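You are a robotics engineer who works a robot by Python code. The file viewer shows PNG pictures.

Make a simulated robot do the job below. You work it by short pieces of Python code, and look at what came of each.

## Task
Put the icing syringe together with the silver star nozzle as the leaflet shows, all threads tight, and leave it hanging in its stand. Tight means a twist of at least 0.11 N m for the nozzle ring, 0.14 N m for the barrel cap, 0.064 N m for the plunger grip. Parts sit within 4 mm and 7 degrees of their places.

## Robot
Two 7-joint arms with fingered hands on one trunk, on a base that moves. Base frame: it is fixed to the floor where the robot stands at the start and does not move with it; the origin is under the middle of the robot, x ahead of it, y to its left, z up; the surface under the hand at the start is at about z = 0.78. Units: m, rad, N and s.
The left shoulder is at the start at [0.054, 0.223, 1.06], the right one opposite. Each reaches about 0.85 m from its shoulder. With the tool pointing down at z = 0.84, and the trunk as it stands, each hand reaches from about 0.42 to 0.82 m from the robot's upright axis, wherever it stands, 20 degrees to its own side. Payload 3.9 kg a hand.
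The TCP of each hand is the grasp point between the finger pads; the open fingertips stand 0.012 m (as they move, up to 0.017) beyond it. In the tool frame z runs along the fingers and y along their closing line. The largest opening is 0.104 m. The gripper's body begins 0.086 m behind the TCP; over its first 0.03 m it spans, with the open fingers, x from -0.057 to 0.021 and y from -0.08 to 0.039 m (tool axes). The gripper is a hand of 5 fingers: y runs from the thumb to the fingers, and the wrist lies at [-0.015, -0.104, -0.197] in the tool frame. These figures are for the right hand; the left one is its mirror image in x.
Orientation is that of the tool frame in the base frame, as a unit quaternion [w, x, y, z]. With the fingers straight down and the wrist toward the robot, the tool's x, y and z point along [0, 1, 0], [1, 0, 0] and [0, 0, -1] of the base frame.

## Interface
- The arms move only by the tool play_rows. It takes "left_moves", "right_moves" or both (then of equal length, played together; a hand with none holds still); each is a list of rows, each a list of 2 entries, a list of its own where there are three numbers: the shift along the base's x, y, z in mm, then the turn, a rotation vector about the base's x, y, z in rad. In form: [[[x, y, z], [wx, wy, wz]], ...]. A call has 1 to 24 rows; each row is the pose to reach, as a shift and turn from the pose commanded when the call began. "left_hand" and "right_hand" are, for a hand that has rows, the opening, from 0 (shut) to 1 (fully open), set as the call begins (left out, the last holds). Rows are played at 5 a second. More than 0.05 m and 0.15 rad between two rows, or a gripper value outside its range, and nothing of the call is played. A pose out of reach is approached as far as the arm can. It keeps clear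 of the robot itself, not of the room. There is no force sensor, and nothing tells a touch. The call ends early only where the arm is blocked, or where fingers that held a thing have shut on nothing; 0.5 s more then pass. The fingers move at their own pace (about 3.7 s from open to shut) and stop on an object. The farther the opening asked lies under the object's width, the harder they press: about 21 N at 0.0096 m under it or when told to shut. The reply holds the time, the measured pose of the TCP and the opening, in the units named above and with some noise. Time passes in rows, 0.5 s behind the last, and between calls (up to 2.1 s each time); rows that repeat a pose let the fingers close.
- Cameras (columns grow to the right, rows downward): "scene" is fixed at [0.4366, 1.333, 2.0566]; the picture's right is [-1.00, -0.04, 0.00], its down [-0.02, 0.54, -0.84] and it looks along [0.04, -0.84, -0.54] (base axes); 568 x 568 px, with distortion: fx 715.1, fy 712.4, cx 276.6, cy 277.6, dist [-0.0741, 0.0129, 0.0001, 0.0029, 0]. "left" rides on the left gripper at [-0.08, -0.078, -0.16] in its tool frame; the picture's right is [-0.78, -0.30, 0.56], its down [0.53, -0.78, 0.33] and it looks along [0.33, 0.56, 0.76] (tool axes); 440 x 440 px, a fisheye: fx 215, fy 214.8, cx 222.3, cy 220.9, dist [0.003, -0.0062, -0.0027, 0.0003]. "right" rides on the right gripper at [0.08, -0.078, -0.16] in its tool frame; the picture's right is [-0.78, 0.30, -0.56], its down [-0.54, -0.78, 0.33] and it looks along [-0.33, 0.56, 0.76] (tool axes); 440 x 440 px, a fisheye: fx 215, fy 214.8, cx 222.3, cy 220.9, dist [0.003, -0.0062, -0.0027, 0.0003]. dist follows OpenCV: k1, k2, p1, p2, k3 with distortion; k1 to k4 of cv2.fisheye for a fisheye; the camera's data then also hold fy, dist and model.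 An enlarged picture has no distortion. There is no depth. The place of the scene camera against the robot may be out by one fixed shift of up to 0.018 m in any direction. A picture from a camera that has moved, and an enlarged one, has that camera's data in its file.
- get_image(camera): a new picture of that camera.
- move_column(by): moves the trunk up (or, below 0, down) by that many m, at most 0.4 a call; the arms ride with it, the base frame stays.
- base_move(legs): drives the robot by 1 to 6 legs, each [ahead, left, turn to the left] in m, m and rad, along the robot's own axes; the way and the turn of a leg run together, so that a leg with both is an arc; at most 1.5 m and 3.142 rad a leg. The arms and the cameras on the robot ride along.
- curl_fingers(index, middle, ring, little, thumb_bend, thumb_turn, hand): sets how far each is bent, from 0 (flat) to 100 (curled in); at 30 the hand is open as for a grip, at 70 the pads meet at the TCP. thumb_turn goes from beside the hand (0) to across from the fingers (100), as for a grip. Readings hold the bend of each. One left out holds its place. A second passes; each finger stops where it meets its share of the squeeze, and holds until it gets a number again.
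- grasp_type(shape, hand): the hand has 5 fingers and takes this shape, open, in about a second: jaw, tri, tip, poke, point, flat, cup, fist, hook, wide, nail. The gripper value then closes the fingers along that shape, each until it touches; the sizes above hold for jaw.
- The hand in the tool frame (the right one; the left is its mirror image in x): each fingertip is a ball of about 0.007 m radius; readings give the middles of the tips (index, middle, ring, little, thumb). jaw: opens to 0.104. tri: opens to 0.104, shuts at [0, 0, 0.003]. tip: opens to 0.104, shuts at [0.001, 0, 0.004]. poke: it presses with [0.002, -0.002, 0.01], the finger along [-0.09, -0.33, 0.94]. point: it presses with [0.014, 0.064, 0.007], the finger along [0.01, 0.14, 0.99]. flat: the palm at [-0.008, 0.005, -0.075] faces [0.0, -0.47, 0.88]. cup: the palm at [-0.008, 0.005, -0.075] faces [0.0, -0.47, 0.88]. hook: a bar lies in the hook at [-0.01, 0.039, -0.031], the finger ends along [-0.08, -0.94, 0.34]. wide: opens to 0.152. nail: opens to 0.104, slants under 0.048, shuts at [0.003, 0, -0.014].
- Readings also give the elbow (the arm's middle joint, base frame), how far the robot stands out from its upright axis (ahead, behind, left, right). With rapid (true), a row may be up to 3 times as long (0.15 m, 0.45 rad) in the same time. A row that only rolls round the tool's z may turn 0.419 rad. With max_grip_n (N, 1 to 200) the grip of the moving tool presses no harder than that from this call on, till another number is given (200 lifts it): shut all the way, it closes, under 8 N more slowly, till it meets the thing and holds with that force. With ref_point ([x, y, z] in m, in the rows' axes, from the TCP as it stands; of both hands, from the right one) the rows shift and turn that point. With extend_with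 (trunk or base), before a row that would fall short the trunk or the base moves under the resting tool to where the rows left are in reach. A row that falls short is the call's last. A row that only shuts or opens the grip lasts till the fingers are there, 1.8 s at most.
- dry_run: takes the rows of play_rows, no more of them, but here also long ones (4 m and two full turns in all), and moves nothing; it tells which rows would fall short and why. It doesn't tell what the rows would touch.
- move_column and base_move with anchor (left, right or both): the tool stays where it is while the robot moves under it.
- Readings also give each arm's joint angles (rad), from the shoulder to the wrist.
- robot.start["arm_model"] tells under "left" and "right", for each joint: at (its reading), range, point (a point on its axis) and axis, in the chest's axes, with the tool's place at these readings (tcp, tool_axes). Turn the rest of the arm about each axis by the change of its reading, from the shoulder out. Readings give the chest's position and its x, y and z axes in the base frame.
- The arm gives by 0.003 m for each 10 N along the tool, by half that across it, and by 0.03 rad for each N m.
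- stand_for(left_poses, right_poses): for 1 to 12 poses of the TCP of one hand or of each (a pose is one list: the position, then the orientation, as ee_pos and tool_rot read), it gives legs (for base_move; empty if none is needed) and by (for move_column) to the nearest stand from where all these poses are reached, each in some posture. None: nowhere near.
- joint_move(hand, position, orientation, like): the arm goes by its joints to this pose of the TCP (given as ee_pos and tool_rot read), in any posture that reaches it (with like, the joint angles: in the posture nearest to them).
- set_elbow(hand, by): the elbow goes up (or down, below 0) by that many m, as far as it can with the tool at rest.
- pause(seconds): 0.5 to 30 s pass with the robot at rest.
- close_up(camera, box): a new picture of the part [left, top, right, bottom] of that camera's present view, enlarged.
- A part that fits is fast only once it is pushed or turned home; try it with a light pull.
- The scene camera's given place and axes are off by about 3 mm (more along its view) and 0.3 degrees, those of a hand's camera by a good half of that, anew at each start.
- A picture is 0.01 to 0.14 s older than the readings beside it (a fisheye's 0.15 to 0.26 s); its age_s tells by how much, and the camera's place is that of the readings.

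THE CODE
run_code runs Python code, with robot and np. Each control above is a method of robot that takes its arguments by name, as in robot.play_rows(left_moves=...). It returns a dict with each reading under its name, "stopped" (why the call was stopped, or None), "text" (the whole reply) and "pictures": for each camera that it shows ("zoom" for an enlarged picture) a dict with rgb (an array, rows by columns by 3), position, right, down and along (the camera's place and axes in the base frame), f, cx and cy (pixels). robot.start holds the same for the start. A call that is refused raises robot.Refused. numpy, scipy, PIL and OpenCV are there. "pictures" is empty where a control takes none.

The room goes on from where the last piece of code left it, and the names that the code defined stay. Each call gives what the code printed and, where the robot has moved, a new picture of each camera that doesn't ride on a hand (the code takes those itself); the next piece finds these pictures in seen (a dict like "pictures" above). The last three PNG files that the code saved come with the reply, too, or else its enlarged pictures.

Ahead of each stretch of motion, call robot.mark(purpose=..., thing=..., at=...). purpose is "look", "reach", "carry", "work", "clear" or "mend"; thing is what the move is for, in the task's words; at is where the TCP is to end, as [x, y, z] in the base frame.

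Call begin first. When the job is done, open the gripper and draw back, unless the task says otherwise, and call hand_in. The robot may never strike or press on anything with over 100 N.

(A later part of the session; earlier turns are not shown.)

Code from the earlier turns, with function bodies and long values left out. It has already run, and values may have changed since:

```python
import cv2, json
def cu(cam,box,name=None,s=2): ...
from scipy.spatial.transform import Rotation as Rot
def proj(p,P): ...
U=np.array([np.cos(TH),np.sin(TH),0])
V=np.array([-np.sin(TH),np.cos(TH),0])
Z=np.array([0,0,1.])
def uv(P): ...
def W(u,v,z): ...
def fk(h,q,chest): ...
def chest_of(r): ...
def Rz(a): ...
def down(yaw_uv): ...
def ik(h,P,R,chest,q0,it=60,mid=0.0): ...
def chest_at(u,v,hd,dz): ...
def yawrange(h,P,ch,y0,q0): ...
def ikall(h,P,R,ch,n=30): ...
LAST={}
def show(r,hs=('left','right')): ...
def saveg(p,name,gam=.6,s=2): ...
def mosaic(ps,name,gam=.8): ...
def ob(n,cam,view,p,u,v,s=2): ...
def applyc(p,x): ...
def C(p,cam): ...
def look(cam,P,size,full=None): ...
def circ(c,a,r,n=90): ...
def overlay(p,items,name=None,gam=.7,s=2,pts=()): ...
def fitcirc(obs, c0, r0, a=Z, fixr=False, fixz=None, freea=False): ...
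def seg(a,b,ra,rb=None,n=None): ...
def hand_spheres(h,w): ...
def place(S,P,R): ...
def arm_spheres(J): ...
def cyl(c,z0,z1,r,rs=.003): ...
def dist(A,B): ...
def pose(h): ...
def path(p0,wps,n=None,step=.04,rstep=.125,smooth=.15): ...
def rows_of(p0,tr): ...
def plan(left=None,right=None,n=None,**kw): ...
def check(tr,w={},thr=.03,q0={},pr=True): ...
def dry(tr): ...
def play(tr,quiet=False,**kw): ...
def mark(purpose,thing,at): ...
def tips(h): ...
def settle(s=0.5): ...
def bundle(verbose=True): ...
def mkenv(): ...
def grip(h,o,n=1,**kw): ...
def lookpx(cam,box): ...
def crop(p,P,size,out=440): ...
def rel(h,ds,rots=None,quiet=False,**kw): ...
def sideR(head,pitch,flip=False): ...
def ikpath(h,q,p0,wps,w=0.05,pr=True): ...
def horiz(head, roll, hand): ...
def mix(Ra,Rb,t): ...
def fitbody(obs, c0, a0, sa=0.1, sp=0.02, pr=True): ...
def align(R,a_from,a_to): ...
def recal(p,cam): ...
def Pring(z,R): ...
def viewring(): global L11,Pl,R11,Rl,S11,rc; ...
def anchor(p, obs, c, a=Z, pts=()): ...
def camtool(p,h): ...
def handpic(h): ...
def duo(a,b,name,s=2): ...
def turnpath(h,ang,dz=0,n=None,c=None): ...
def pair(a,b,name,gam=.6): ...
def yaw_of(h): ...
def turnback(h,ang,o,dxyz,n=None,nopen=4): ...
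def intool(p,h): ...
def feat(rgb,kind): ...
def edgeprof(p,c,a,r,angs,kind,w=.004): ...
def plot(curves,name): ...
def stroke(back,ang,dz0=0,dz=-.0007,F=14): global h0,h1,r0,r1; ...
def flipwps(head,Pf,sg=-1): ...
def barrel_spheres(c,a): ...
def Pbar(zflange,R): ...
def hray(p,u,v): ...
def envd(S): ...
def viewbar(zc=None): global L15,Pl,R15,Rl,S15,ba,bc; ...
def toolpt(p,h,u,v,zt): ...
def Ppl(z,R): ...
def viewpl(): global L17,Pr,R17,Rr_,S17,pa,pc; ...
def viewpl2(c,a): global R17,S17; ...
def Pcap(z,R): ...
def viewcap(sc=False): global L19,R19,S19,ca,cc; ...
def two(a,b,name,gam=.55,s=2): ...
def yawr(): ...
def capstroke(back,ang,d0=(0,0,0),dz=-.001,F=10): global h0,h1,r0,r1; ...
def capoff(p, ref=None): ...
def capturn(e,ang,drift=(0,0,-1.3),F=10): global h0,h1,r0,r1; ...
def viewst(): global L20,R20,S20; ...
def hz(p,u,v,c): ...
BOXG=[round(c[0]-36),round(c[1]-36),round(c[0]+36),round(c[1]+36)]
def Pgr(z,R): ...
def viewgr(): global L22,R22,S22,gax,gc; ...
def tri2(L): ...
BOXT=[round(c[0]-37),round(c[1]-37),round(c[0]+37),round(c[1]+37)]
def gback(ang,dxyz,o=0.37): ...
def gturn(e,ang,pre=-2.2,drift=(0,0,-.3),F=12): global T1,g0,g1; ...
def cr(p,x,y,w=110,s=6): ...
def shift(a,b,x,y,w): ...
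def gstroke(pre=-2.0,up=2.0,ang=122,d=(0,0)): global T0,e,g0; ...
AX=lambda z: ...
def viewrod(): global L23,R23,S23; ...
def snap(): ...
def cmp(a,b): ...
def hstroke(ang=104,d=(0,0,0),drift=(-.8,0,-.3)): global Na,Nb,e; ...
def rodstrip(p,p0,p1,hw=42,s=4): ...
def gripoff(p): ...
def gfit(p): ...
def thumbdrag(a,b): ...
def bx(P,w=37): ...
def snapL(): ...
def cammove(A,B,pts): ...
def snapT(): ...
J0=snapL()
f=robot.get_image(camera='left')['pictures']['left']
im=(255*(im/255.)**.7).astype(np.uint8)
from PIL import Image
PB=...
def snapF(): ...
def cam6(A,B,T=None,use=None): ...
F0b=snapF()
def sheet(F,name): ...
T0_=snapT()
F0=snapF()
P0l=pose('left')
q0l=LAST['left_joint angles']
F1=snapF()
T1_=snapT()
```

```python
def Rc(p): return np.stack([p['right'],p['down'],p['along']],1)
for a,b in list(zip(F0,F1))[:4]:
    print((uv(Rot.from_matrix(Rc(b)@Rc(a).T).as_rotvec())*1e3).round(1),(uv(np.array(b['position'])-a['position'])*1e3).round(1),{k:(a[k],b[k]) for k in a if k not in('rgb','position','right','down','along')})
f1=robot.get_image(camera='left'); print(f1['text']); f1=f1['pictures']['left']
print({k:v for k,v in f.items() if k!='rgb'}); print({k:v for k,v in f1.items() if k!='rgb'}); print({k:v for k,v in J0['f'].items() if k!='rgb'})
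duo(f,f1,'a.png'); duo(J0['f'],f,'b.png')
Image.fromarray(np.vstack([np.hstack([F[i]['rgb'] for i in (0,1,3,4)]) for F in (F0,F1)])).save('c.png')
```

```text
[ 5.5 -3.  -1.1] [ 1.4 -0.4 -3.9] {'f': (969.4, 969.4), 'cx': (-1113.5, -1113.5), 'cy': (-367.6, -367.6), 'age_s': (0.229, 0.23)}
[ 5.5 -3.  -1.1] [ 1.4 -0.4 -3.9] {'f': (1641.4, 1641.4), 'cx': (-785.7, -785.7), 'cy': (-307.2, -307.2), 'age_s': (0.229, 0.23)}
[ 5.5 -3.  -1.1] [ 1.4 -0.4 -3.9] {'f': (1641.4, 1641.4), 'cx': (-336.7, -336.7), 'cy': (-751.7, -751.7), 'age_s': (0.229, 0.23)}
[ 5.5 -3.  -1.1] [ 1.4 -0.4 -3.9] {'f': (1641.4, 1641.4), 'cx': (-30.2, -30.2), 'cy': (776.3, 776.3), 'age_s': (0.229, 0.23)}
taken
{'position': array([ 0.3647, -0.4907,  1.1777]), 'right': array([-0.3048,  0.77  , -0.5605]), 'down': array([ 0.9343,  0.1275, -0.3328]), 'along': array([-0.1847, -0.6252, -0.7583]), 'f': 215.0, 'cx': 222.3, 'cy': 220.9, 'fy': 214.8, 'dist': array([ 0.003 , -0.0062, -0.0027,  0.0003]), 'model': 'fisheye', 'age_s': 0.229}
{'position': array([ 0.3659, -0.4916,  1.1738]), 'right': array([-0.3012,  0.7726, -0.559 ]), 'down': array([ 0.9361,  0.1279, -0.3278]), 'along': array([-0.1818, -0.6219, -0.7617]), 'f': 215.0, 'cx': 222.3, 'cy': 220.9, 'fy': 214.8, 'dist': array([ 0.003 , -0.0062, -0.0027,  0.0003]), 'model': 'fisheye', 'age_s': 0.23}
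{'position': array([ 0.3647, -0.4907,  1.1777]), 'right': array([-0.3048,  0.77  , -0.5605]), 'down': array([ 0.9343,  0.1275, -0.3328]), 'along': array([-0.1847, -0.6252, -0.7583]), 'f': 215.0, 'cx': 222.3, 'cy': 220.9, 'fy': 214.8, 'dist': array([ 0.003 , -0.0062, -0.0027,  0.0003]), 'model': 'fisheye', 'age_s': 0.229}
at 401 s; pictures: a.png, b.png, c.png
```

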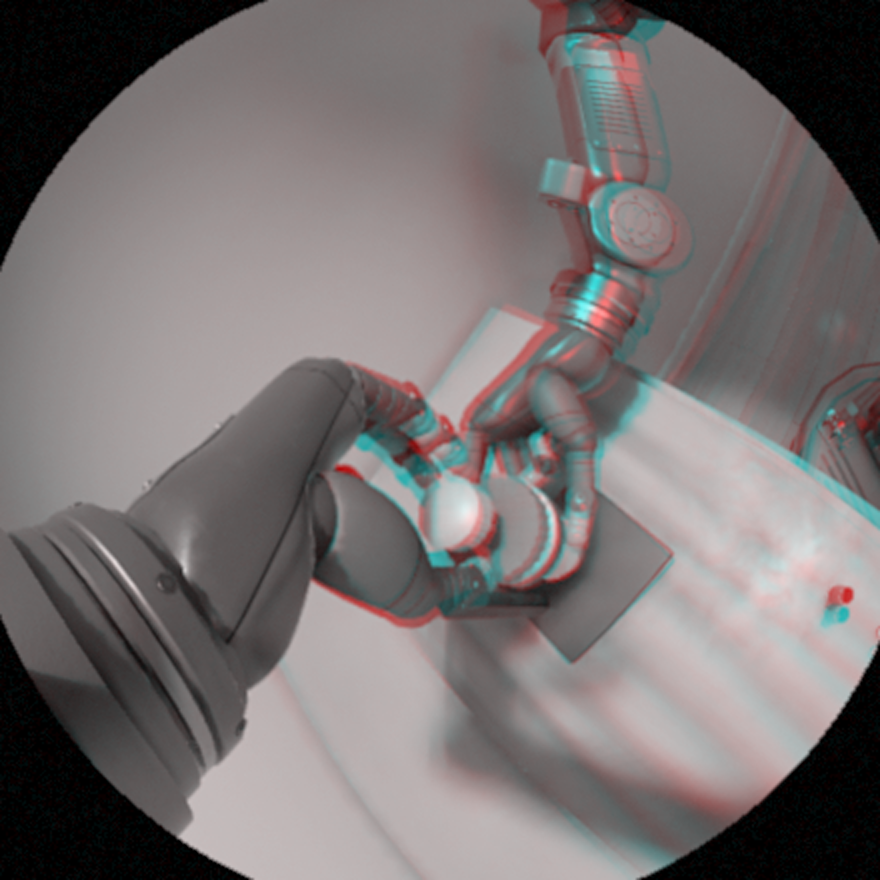

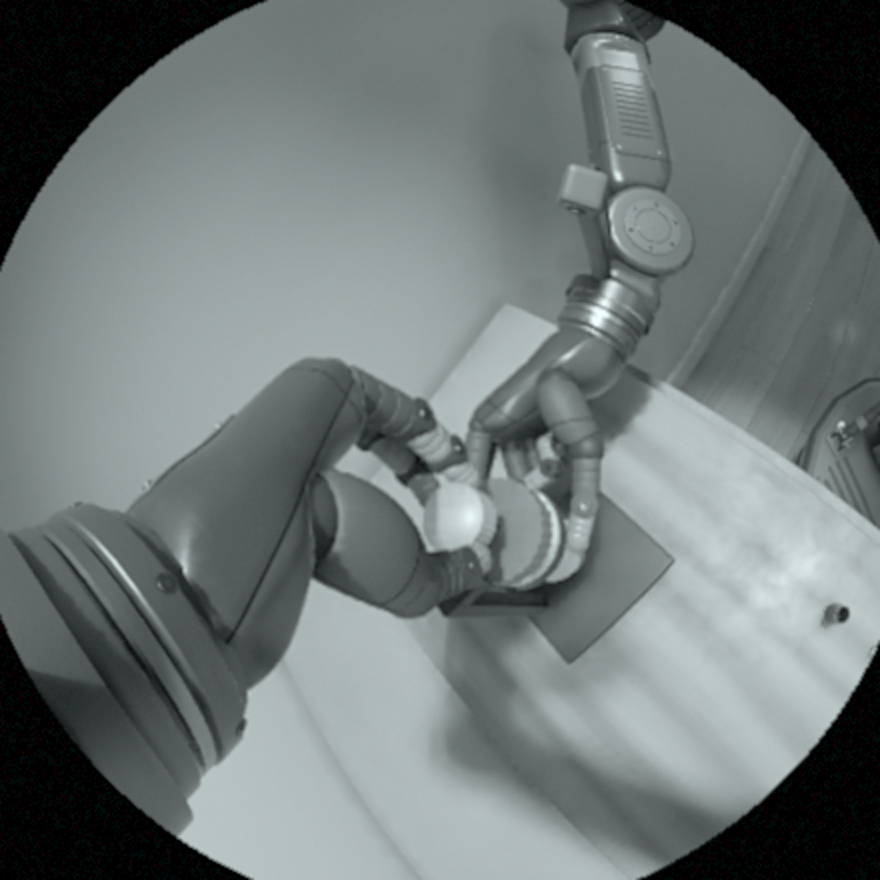

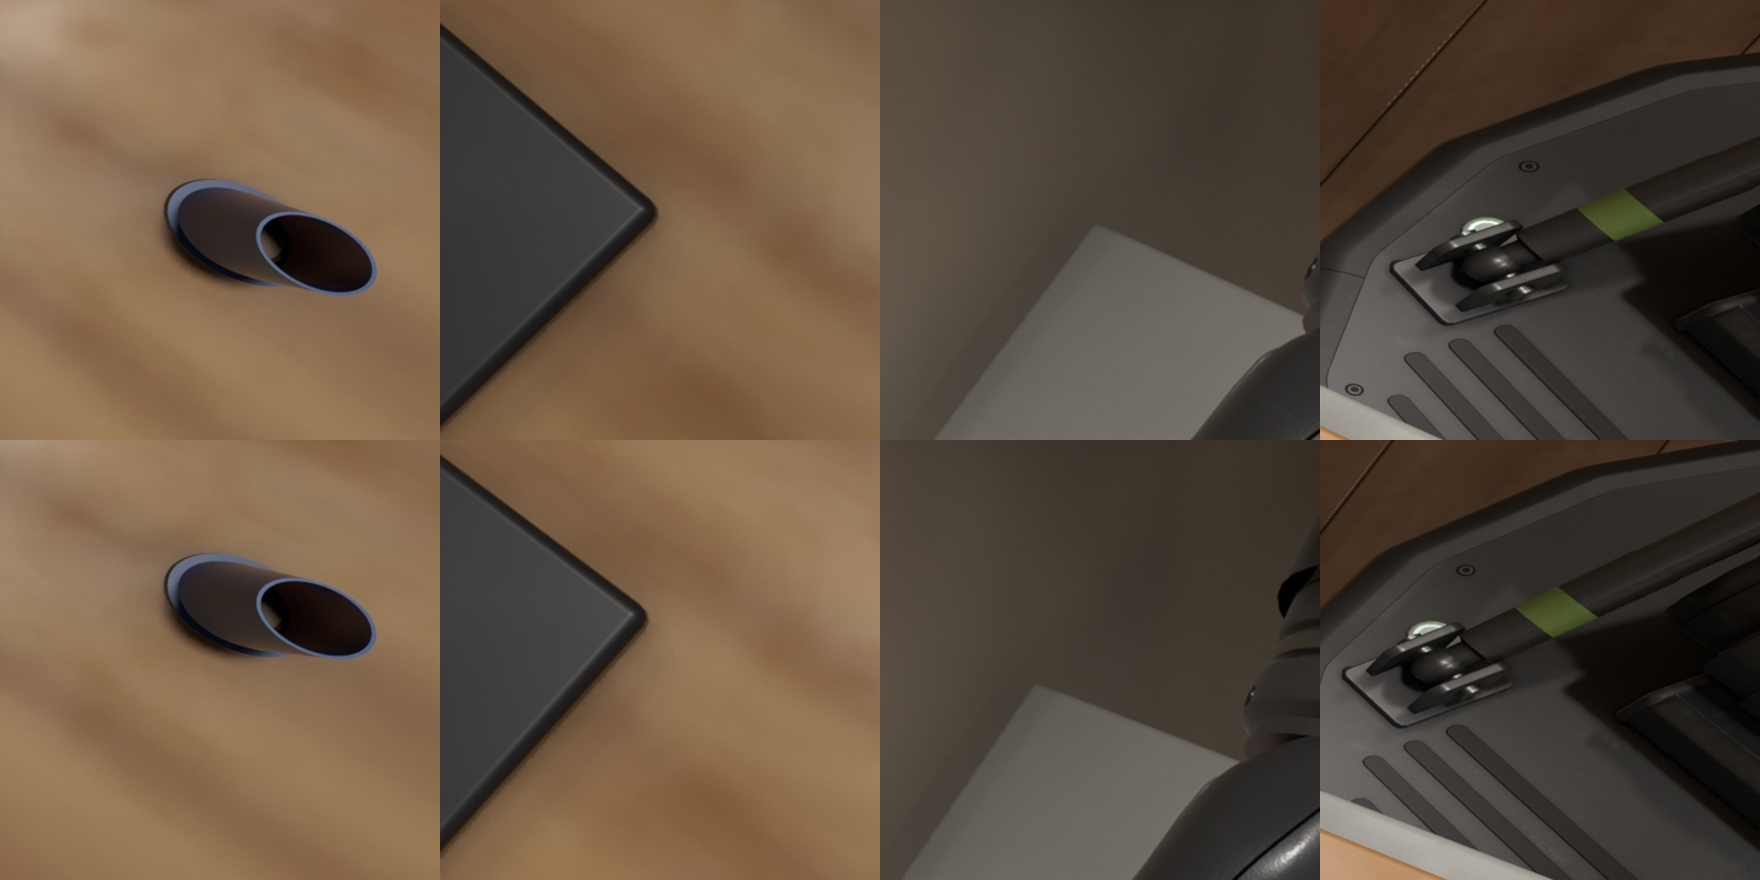

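```python
ch=chest_of(LAST); a=fk('left',q0l,ch); b=fk('left',LAST['left_joint angles'],ch)
print((uv(b[0]-a[0])*1e3).round(2),(uv(Rot.from_matrix(b[1]@a[1].T).as_rotvec())*1e3).round(2)); print('axes z',a[3][:,2].round(2))
g=lookpx('left',BOXG); e=gripoff(g)
viewrod()
```

```text
[ 0.31  0.95 -4.43] [ 6.75 -1.15 -1.08]
axes z [ 0.    0.99 -0.13 -0.92 -0.35  0.38  0.8 ]
px [-42. -42.] score 1.10 tool [2.2 5.  0. ] uv mm [-0.2 -5.5  0. ]
 net [ 0.8 -4.6  0. ]
at 401 s; pictures: a.png, b.png, c.png
```

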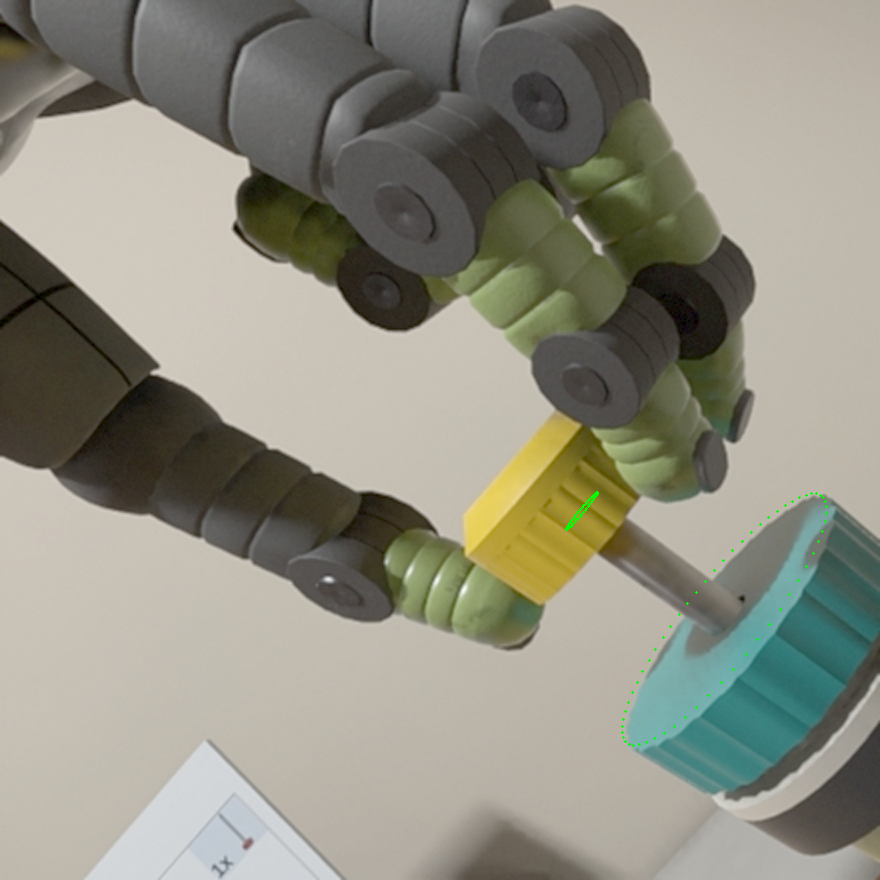

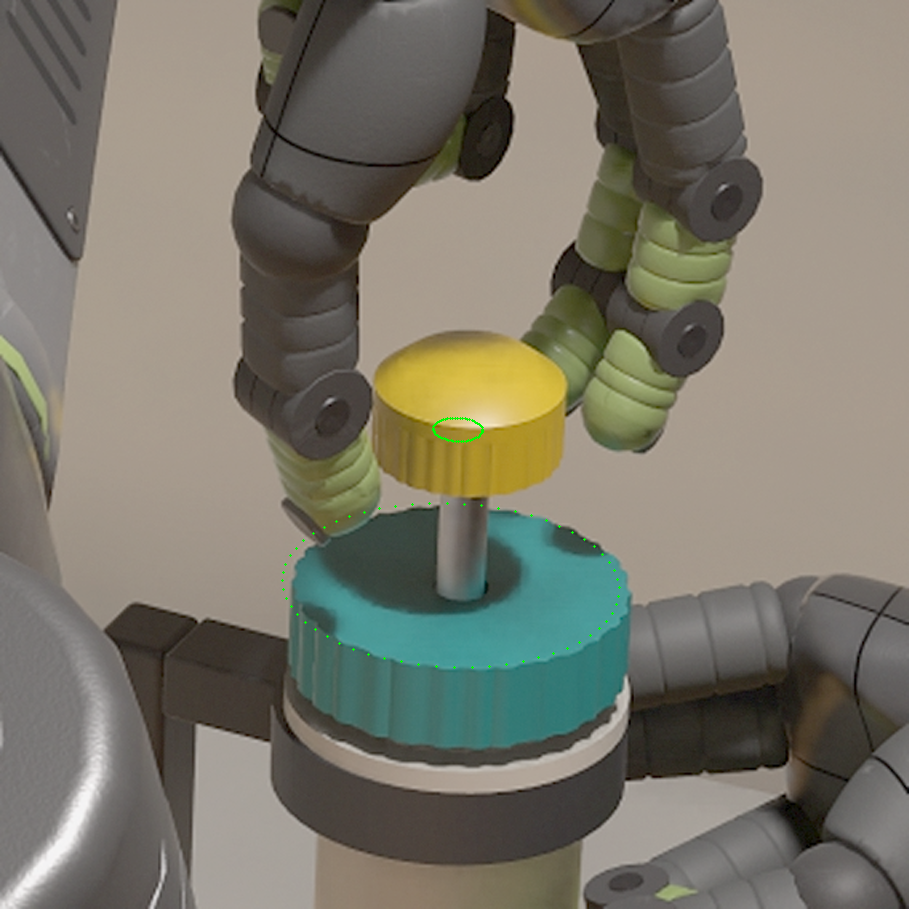

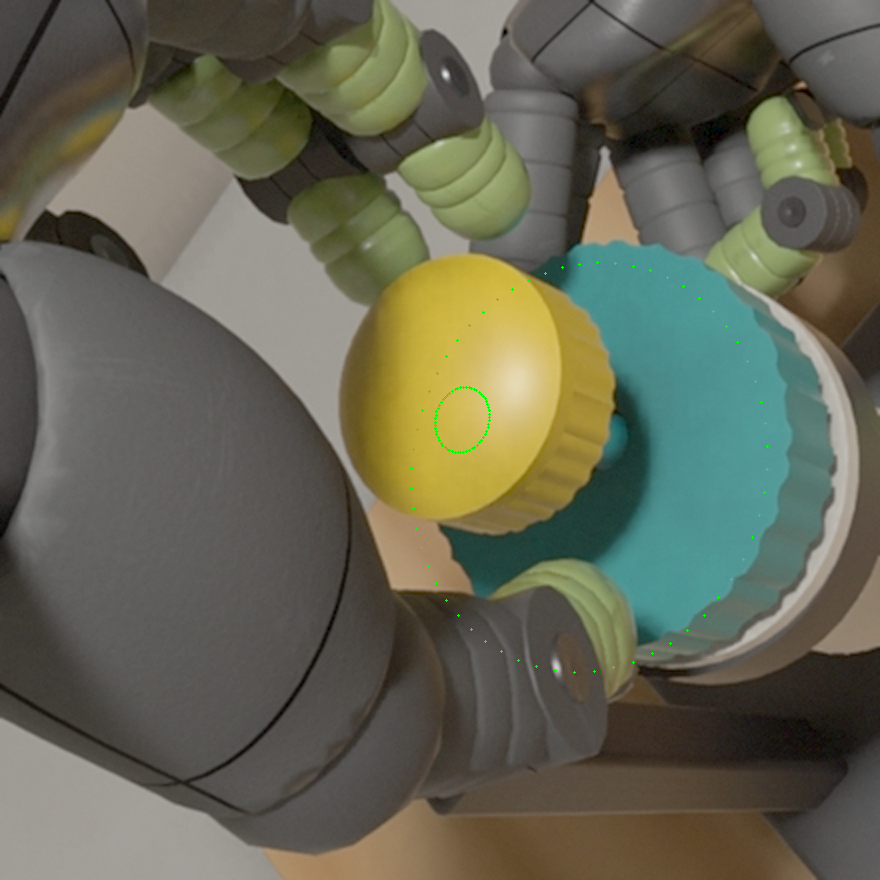

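```python
P,R=pose('left'); P1=W(0.5623,-0.4245,1.021); R1=Rz(np.radians(65))@align(R,R[:,2],-Z)
tr={'left':[(P+(P1-P)*min(1,t*1.6),Rz(np.radians(65)*t)@align(R,R[:,2],-Z)) for t in (.1,.21,.32,.43,.55,.67,.85,1)]}
check(tr); mark('reach','plunger grip',P1); play(tr); settle(.5)
g=lookpx('left',BOXG); e=gripoff(g)
def gridpic(cam,name):
    f=robot.get_image(camera=cam)['pictures'][cam]
    im=cv2.resize(f['rgb'],None,fx=3,fy=3,interpolation=cv2.INTER_CUBIC); im=(255*(im/255.)**.7).astype(np.uint8)
    for x in range(0,440,40):
        cv2.line(im,(x*3,0),(x*3,12),(255,0,0),1); cv2.putText(im,str(x),(x*3+2,24),0,.45,(255,0,0),1)
        cv2.line(im,(0,x*3),(12,x*3),(255,0,0),1); cv2.putText(im,str(x),(14,x*3+5),0,.45,(255,0,0),1)
    Image.fromarray(im).save(name); return f
f=gridpic('left','a.png'); two(g,lookpx('right',BOXT),'b.png',s=1.8)
```

```text
rows 8 ikerr 0.0000 {('left', 'rod'): (0.0118, 0), ('left', 'barrel'): (0.0254, 0), ('left', 'cap'): (0.0195, 0)} {'left': [2.01, 0.13, -1.49, 1.27, 1.34, -1.32, 0.83]}
t 403.1 stopped None
left uv [ 0.5633 -0.4261  1.0202] z [-0.006 -0.001 -1.   ] y [ 0.633 -0.774 -0.003] w 0.0419 q [2.028, 0.134, -1.504, 1.267, 1.363, -1.306, 0.831] elb [ 0.525 -0.036  1.16 ] bend [53.0, 54.0, 95.0, 96.0, 54.0, 100.0]
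 err mm [ 1.  -1.6 -0.8] mrad [-1.  6. -2.]
px [ 16. -14.] score 0.88 tool [-1.7  0.3  0. ] uv mm [-1.1 -1.3  0. ]
 net [-1.5 -0.1  0. ]
at 404 s; pictures: scene, a.png, b.png
```

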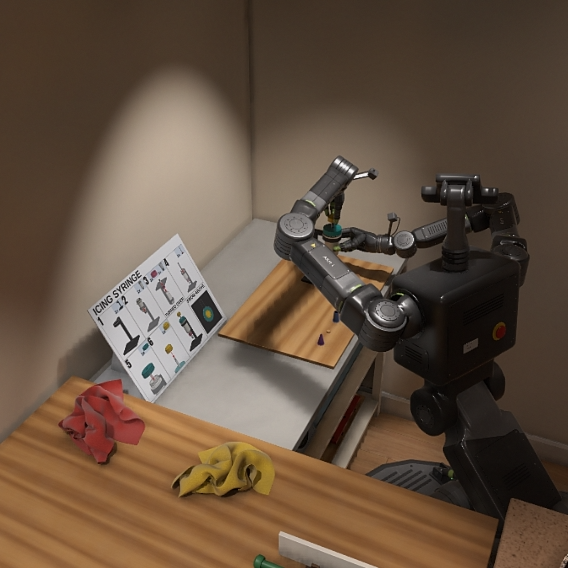

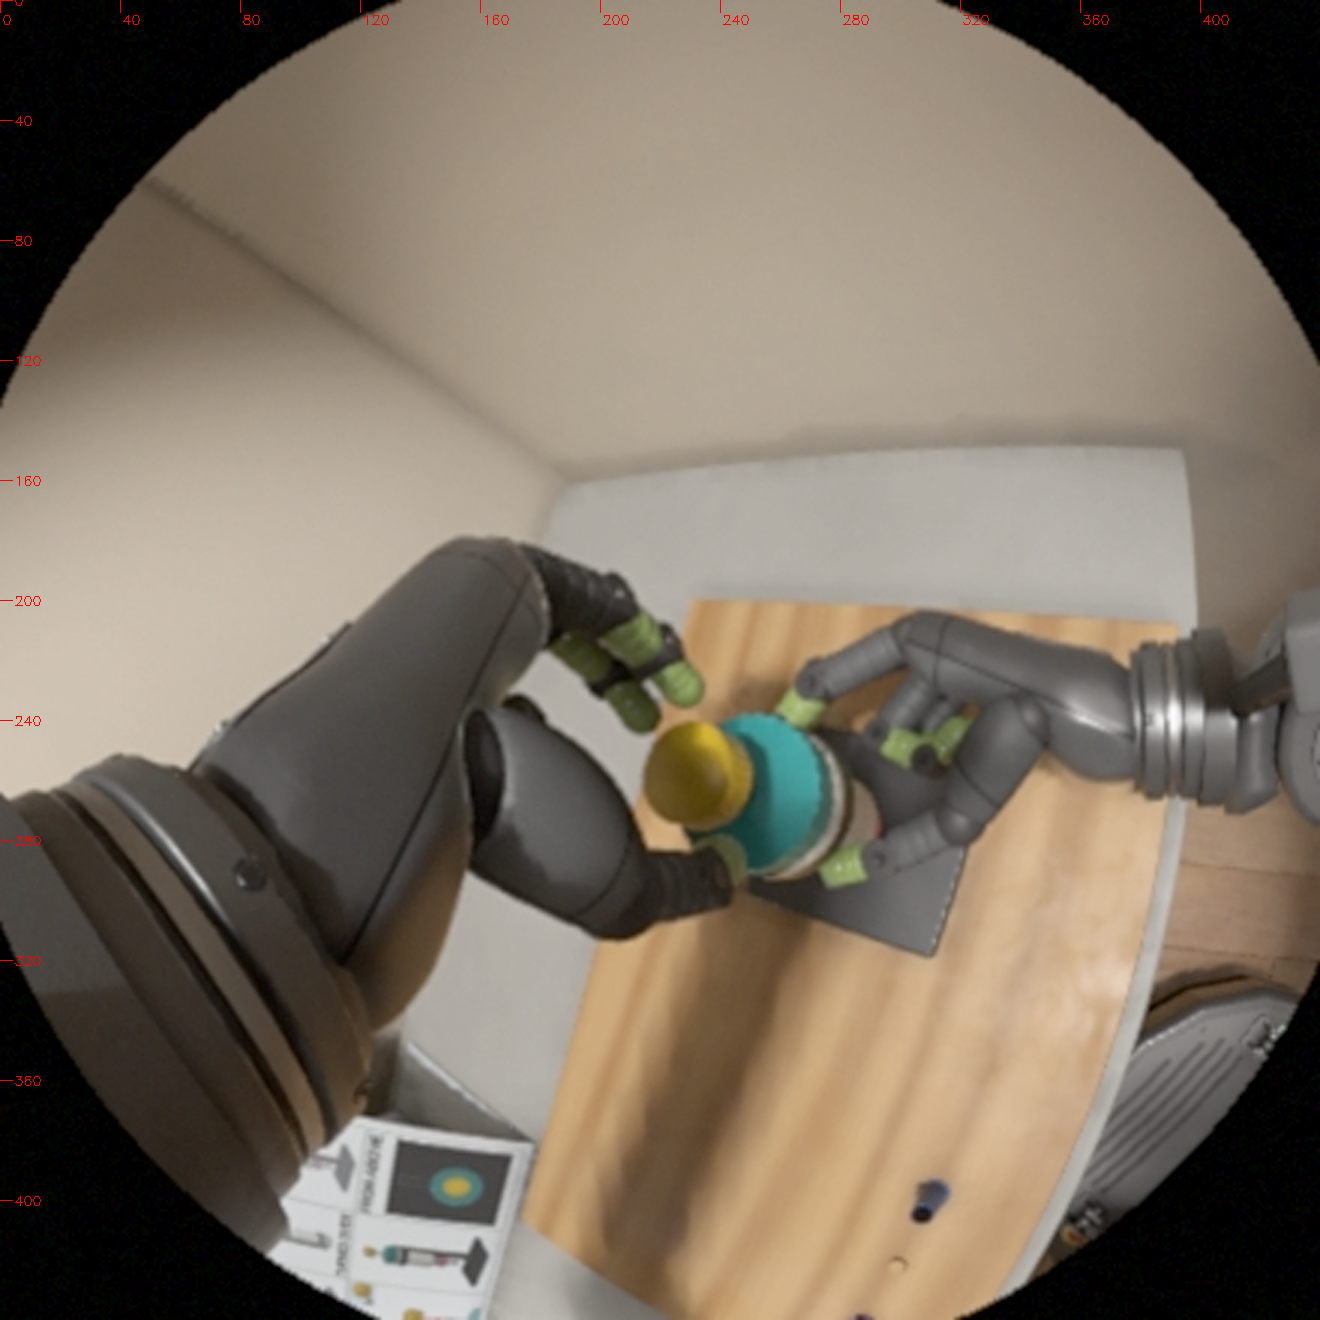

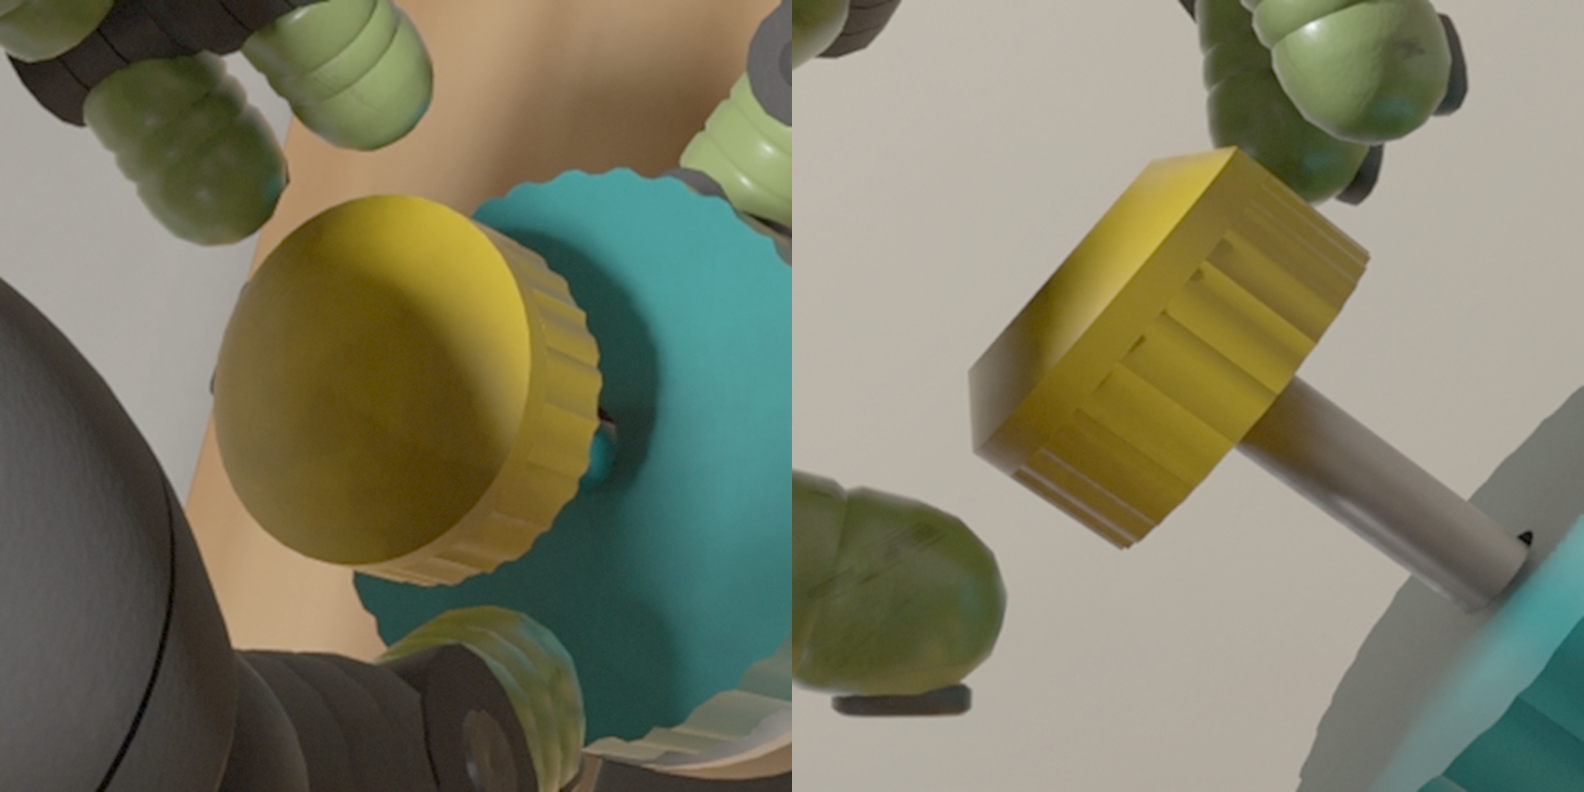

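```python
PB=[([296,386,322,412],.805),([172,143,204,175],.77),([224,182,252,210],.785),([136,380,168,412],.86),([378,350,402,374],.15),([398,290,424,318],0.),([176,335,204,365],.785),([262,136,294,168],.77),([378,136,408,166],.77)]
mark('work','plunger grip',pose('left')[0]+W(-.0012,0,-.002))
r=rel('left',[(-1.2,0,.6)]*4,left_hand=0.1,max_grip_n=22); print(LAST['left_fingertips']); zc=pose('left')[0][2]
Ta=snapT()
r=rel('left',[(0,0,-3),(0,0,-6),(0,0,-8.5),(0,0,-8.5),(0,0,-8.5),(0,0,-8.5)]); print(LAST['left_fingertips'],'give mm',8.5-(zc-pose('left')[0][2])*1e3)
Tb=snapT(); F2=snapF(); cmp(Ta,Tb); sheet(F2,'c.png')
```

```text
t 404.9 stopped None
left uv [ 0.5613 -0.4252  1.022 ] z [-0.004 -0.    -1.   ] y [ 0.63  -0.777 -0.003] w 0.0216 q [2.03, 0.131, -1.504, 1.269, 1.365, -1.309, 0.831] elb [ 0.524 -0.034  1.158] bend [61.0, 61.0, 98.0, 99.0, 60.0, 100.0]
[[-0.01, 0.0182, 0.0036], [0.0086, 0.0193, 0.0045], [0.0255, -0.0061, -0.0592], [0.0361, -0.0078, -0.066], [-0.0006, -0.0195, 0.0032]]
t 406.3 stopped None
left uv [ 0.5622 -0.4261  1.0197] z [-0.001 -0.003 -1.   ] y [ 0.631 -0.776  0.002] w 0.0211 q [2.032, 0.131, -1.525, 1.267, 1.372, -1.288, 0.834] elb [ 0.522 -0.038  1.16 ] bend [62.0, 61.0, 100.0, 100.0, 62.0, 100.0]
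[[-0.0102, 0.017, 0.0045], [0.0086, 0.0193, 0.0045], [0.0253, -0.0051, -0.0652], [0.0371, -0.0066, -0.0698], [0.0011, -0.0203, 0.0027]] give mm 6.200000000000031
right heading 44.18 44.18 left yaw -50.98 -50.86
[[-0.01, 0.0182, 0.0036], [0.0086, 0.0193, 0.0045], [-0.0006, -0.0195, 0.0032]] [[-0.0102, 0.017, 0.0045], [0.0086, 0.0193, 0.0045], [0.0011, -0.0203, 0.0027]]
[[0.0075, 0.0258, 0.0043], [-0.0079, 0.0269, 0.0037], [0.0006, -0.0273, 0.0035]] [[0.008, 0.0271, 0.0041], [-0.0079, 0.0269, 0.0037], [0.0006, -0.0273, 0.0035]]
right rot mrad [0. 0. 0.] shift [-0.   0.1  0. ]
background px [0.75 0.75] 0.999 azimuth mrad 0.2
at 406 s; pictures: scene, a.png, b.png, c.png
```

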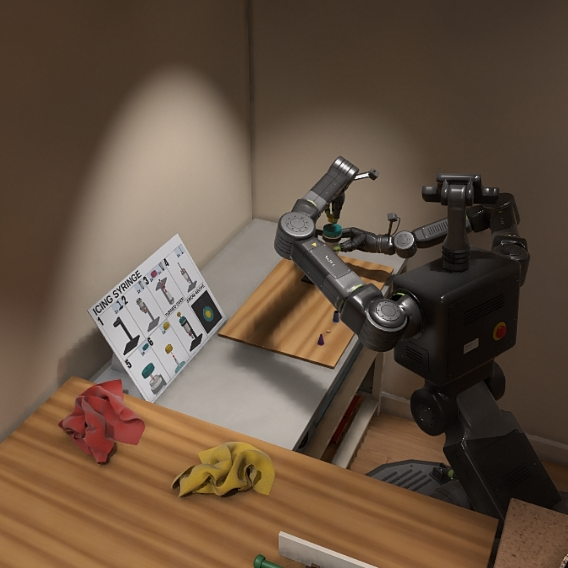

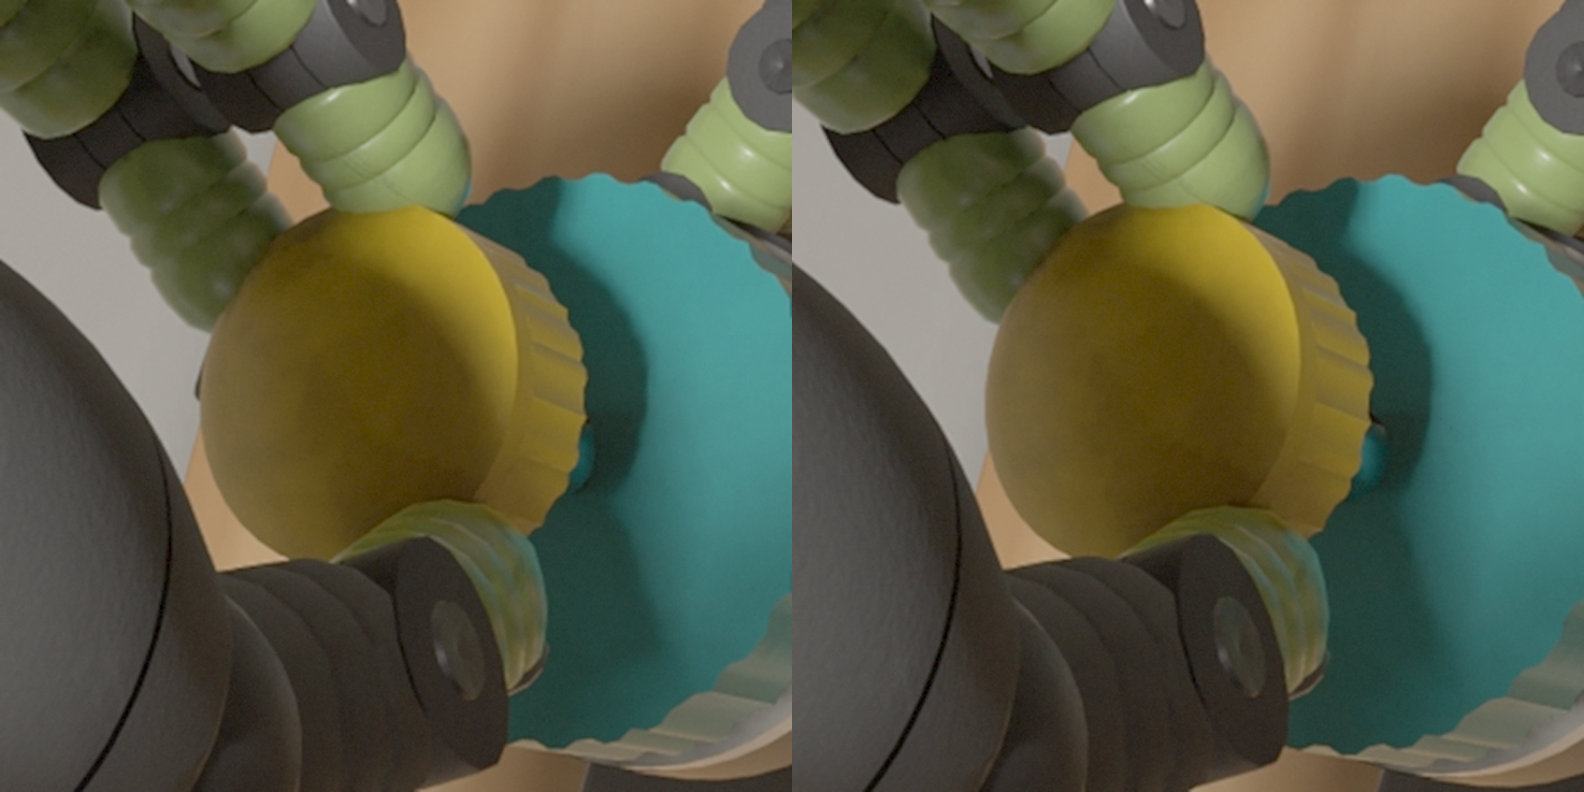

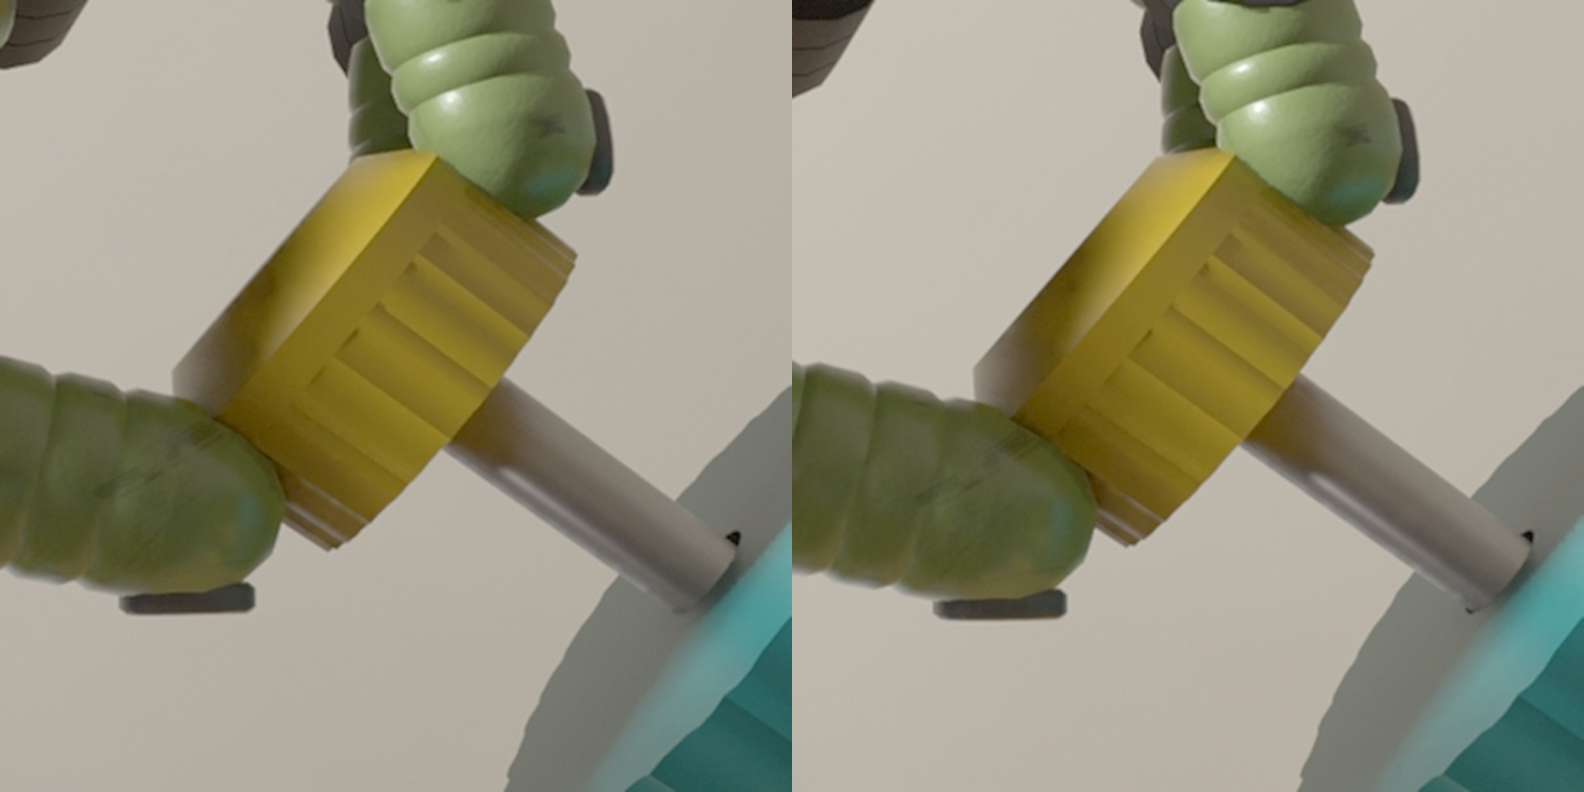

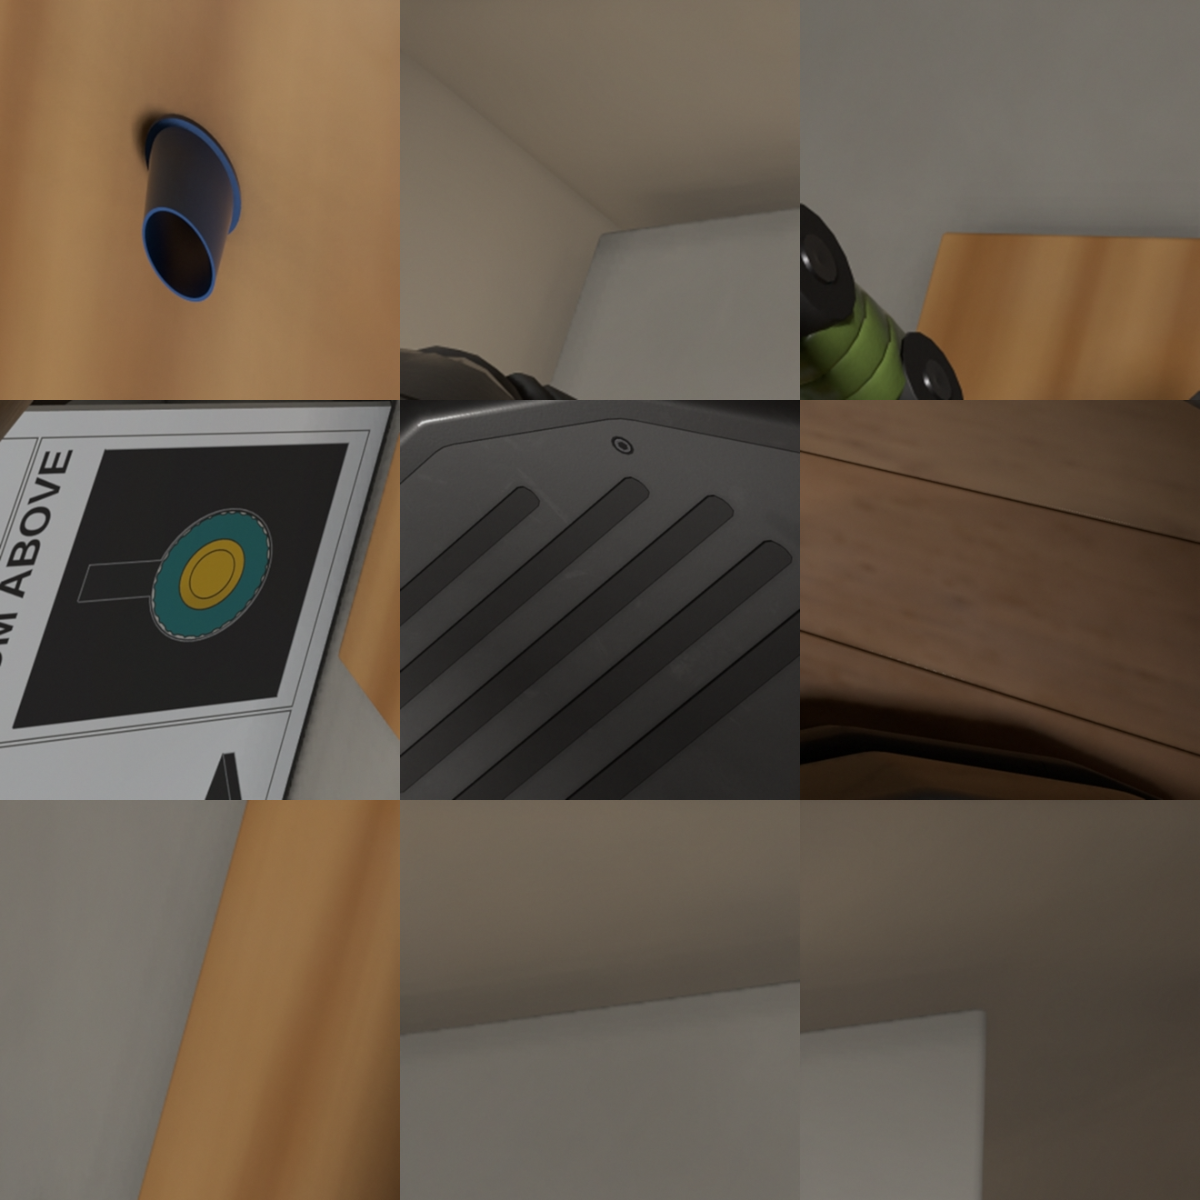

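```python
P,R=pose('right'); c=P+R@np.array([0,0,.003]); tr=turnpath('right',11,n=3,c=c); check(turnpath('right',21,n=3,c=c))
mark('work','plunger grip',P); q2=LAST['left_joint angles']; ch2=LAST['chest position']; play(tr)
USE=[0,1,3,4,5,6,7]
F3=snapF(); cam6(F2,F3,use=USE); print(q2,LAST['left_joint angles'],ch2,LAST['chest position'])
g3=lookpx('left',BOXG); two(Tb['g'],g3,'a.png',s=1.8); duo(Tb['g'],g3,'b.png'); sheet(F3,'c.png')
```

```text
rows 3 ikerr 0.0000 {('right', 'standring'): (0.0004, 2), ('right', 'post'): (0.0107, 2), ('right', 'barrel'): (-0.0074, 2), ('right', 'cap'): (0.0217, 2)} {'right': [1.0, 0.75, -0.86, 1.57, 2.05, -0.51, 0.48]}
t 407.4 stopped None
right uv [ 0.5616 -0.4291  0.9197] z [ 0.567  0.805 -0.175] y [ 0.818 -0.575  0.006] w 0.0357 q [1.344, 0.909, -1.436, 1.735, 1.965, -0.012, 0.806] elb [ 0.07  -0.599  0.985] bend [55.0, 55.0, 100.0, 100.0, 55.0, 100.0]
 err mm [ 0.5 -1.3 -1.5] mrad [-7. -3. -5.]
mm [ 0.54 -0.74 -0.06] mrad [-0.05 -0.04  1.13] sd [0.   0.   0.   0.01 0.01 0.01] res [0.026, 0.032, 0.037, 0.032, 0.041, 0.047, 0.059]
[2.032, 0.131, -1.525, 1.267, 1.372, -1.288, 0.834] [2.032, 0.133, -1.525, 1.271, 1.372, -1.286, 0.838] [0.0647, -0.1047, 1.0679] [0.065, -0.1046, 1.0679]
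at 407 s; pictures: scene, a.png, b.png, c.png
```

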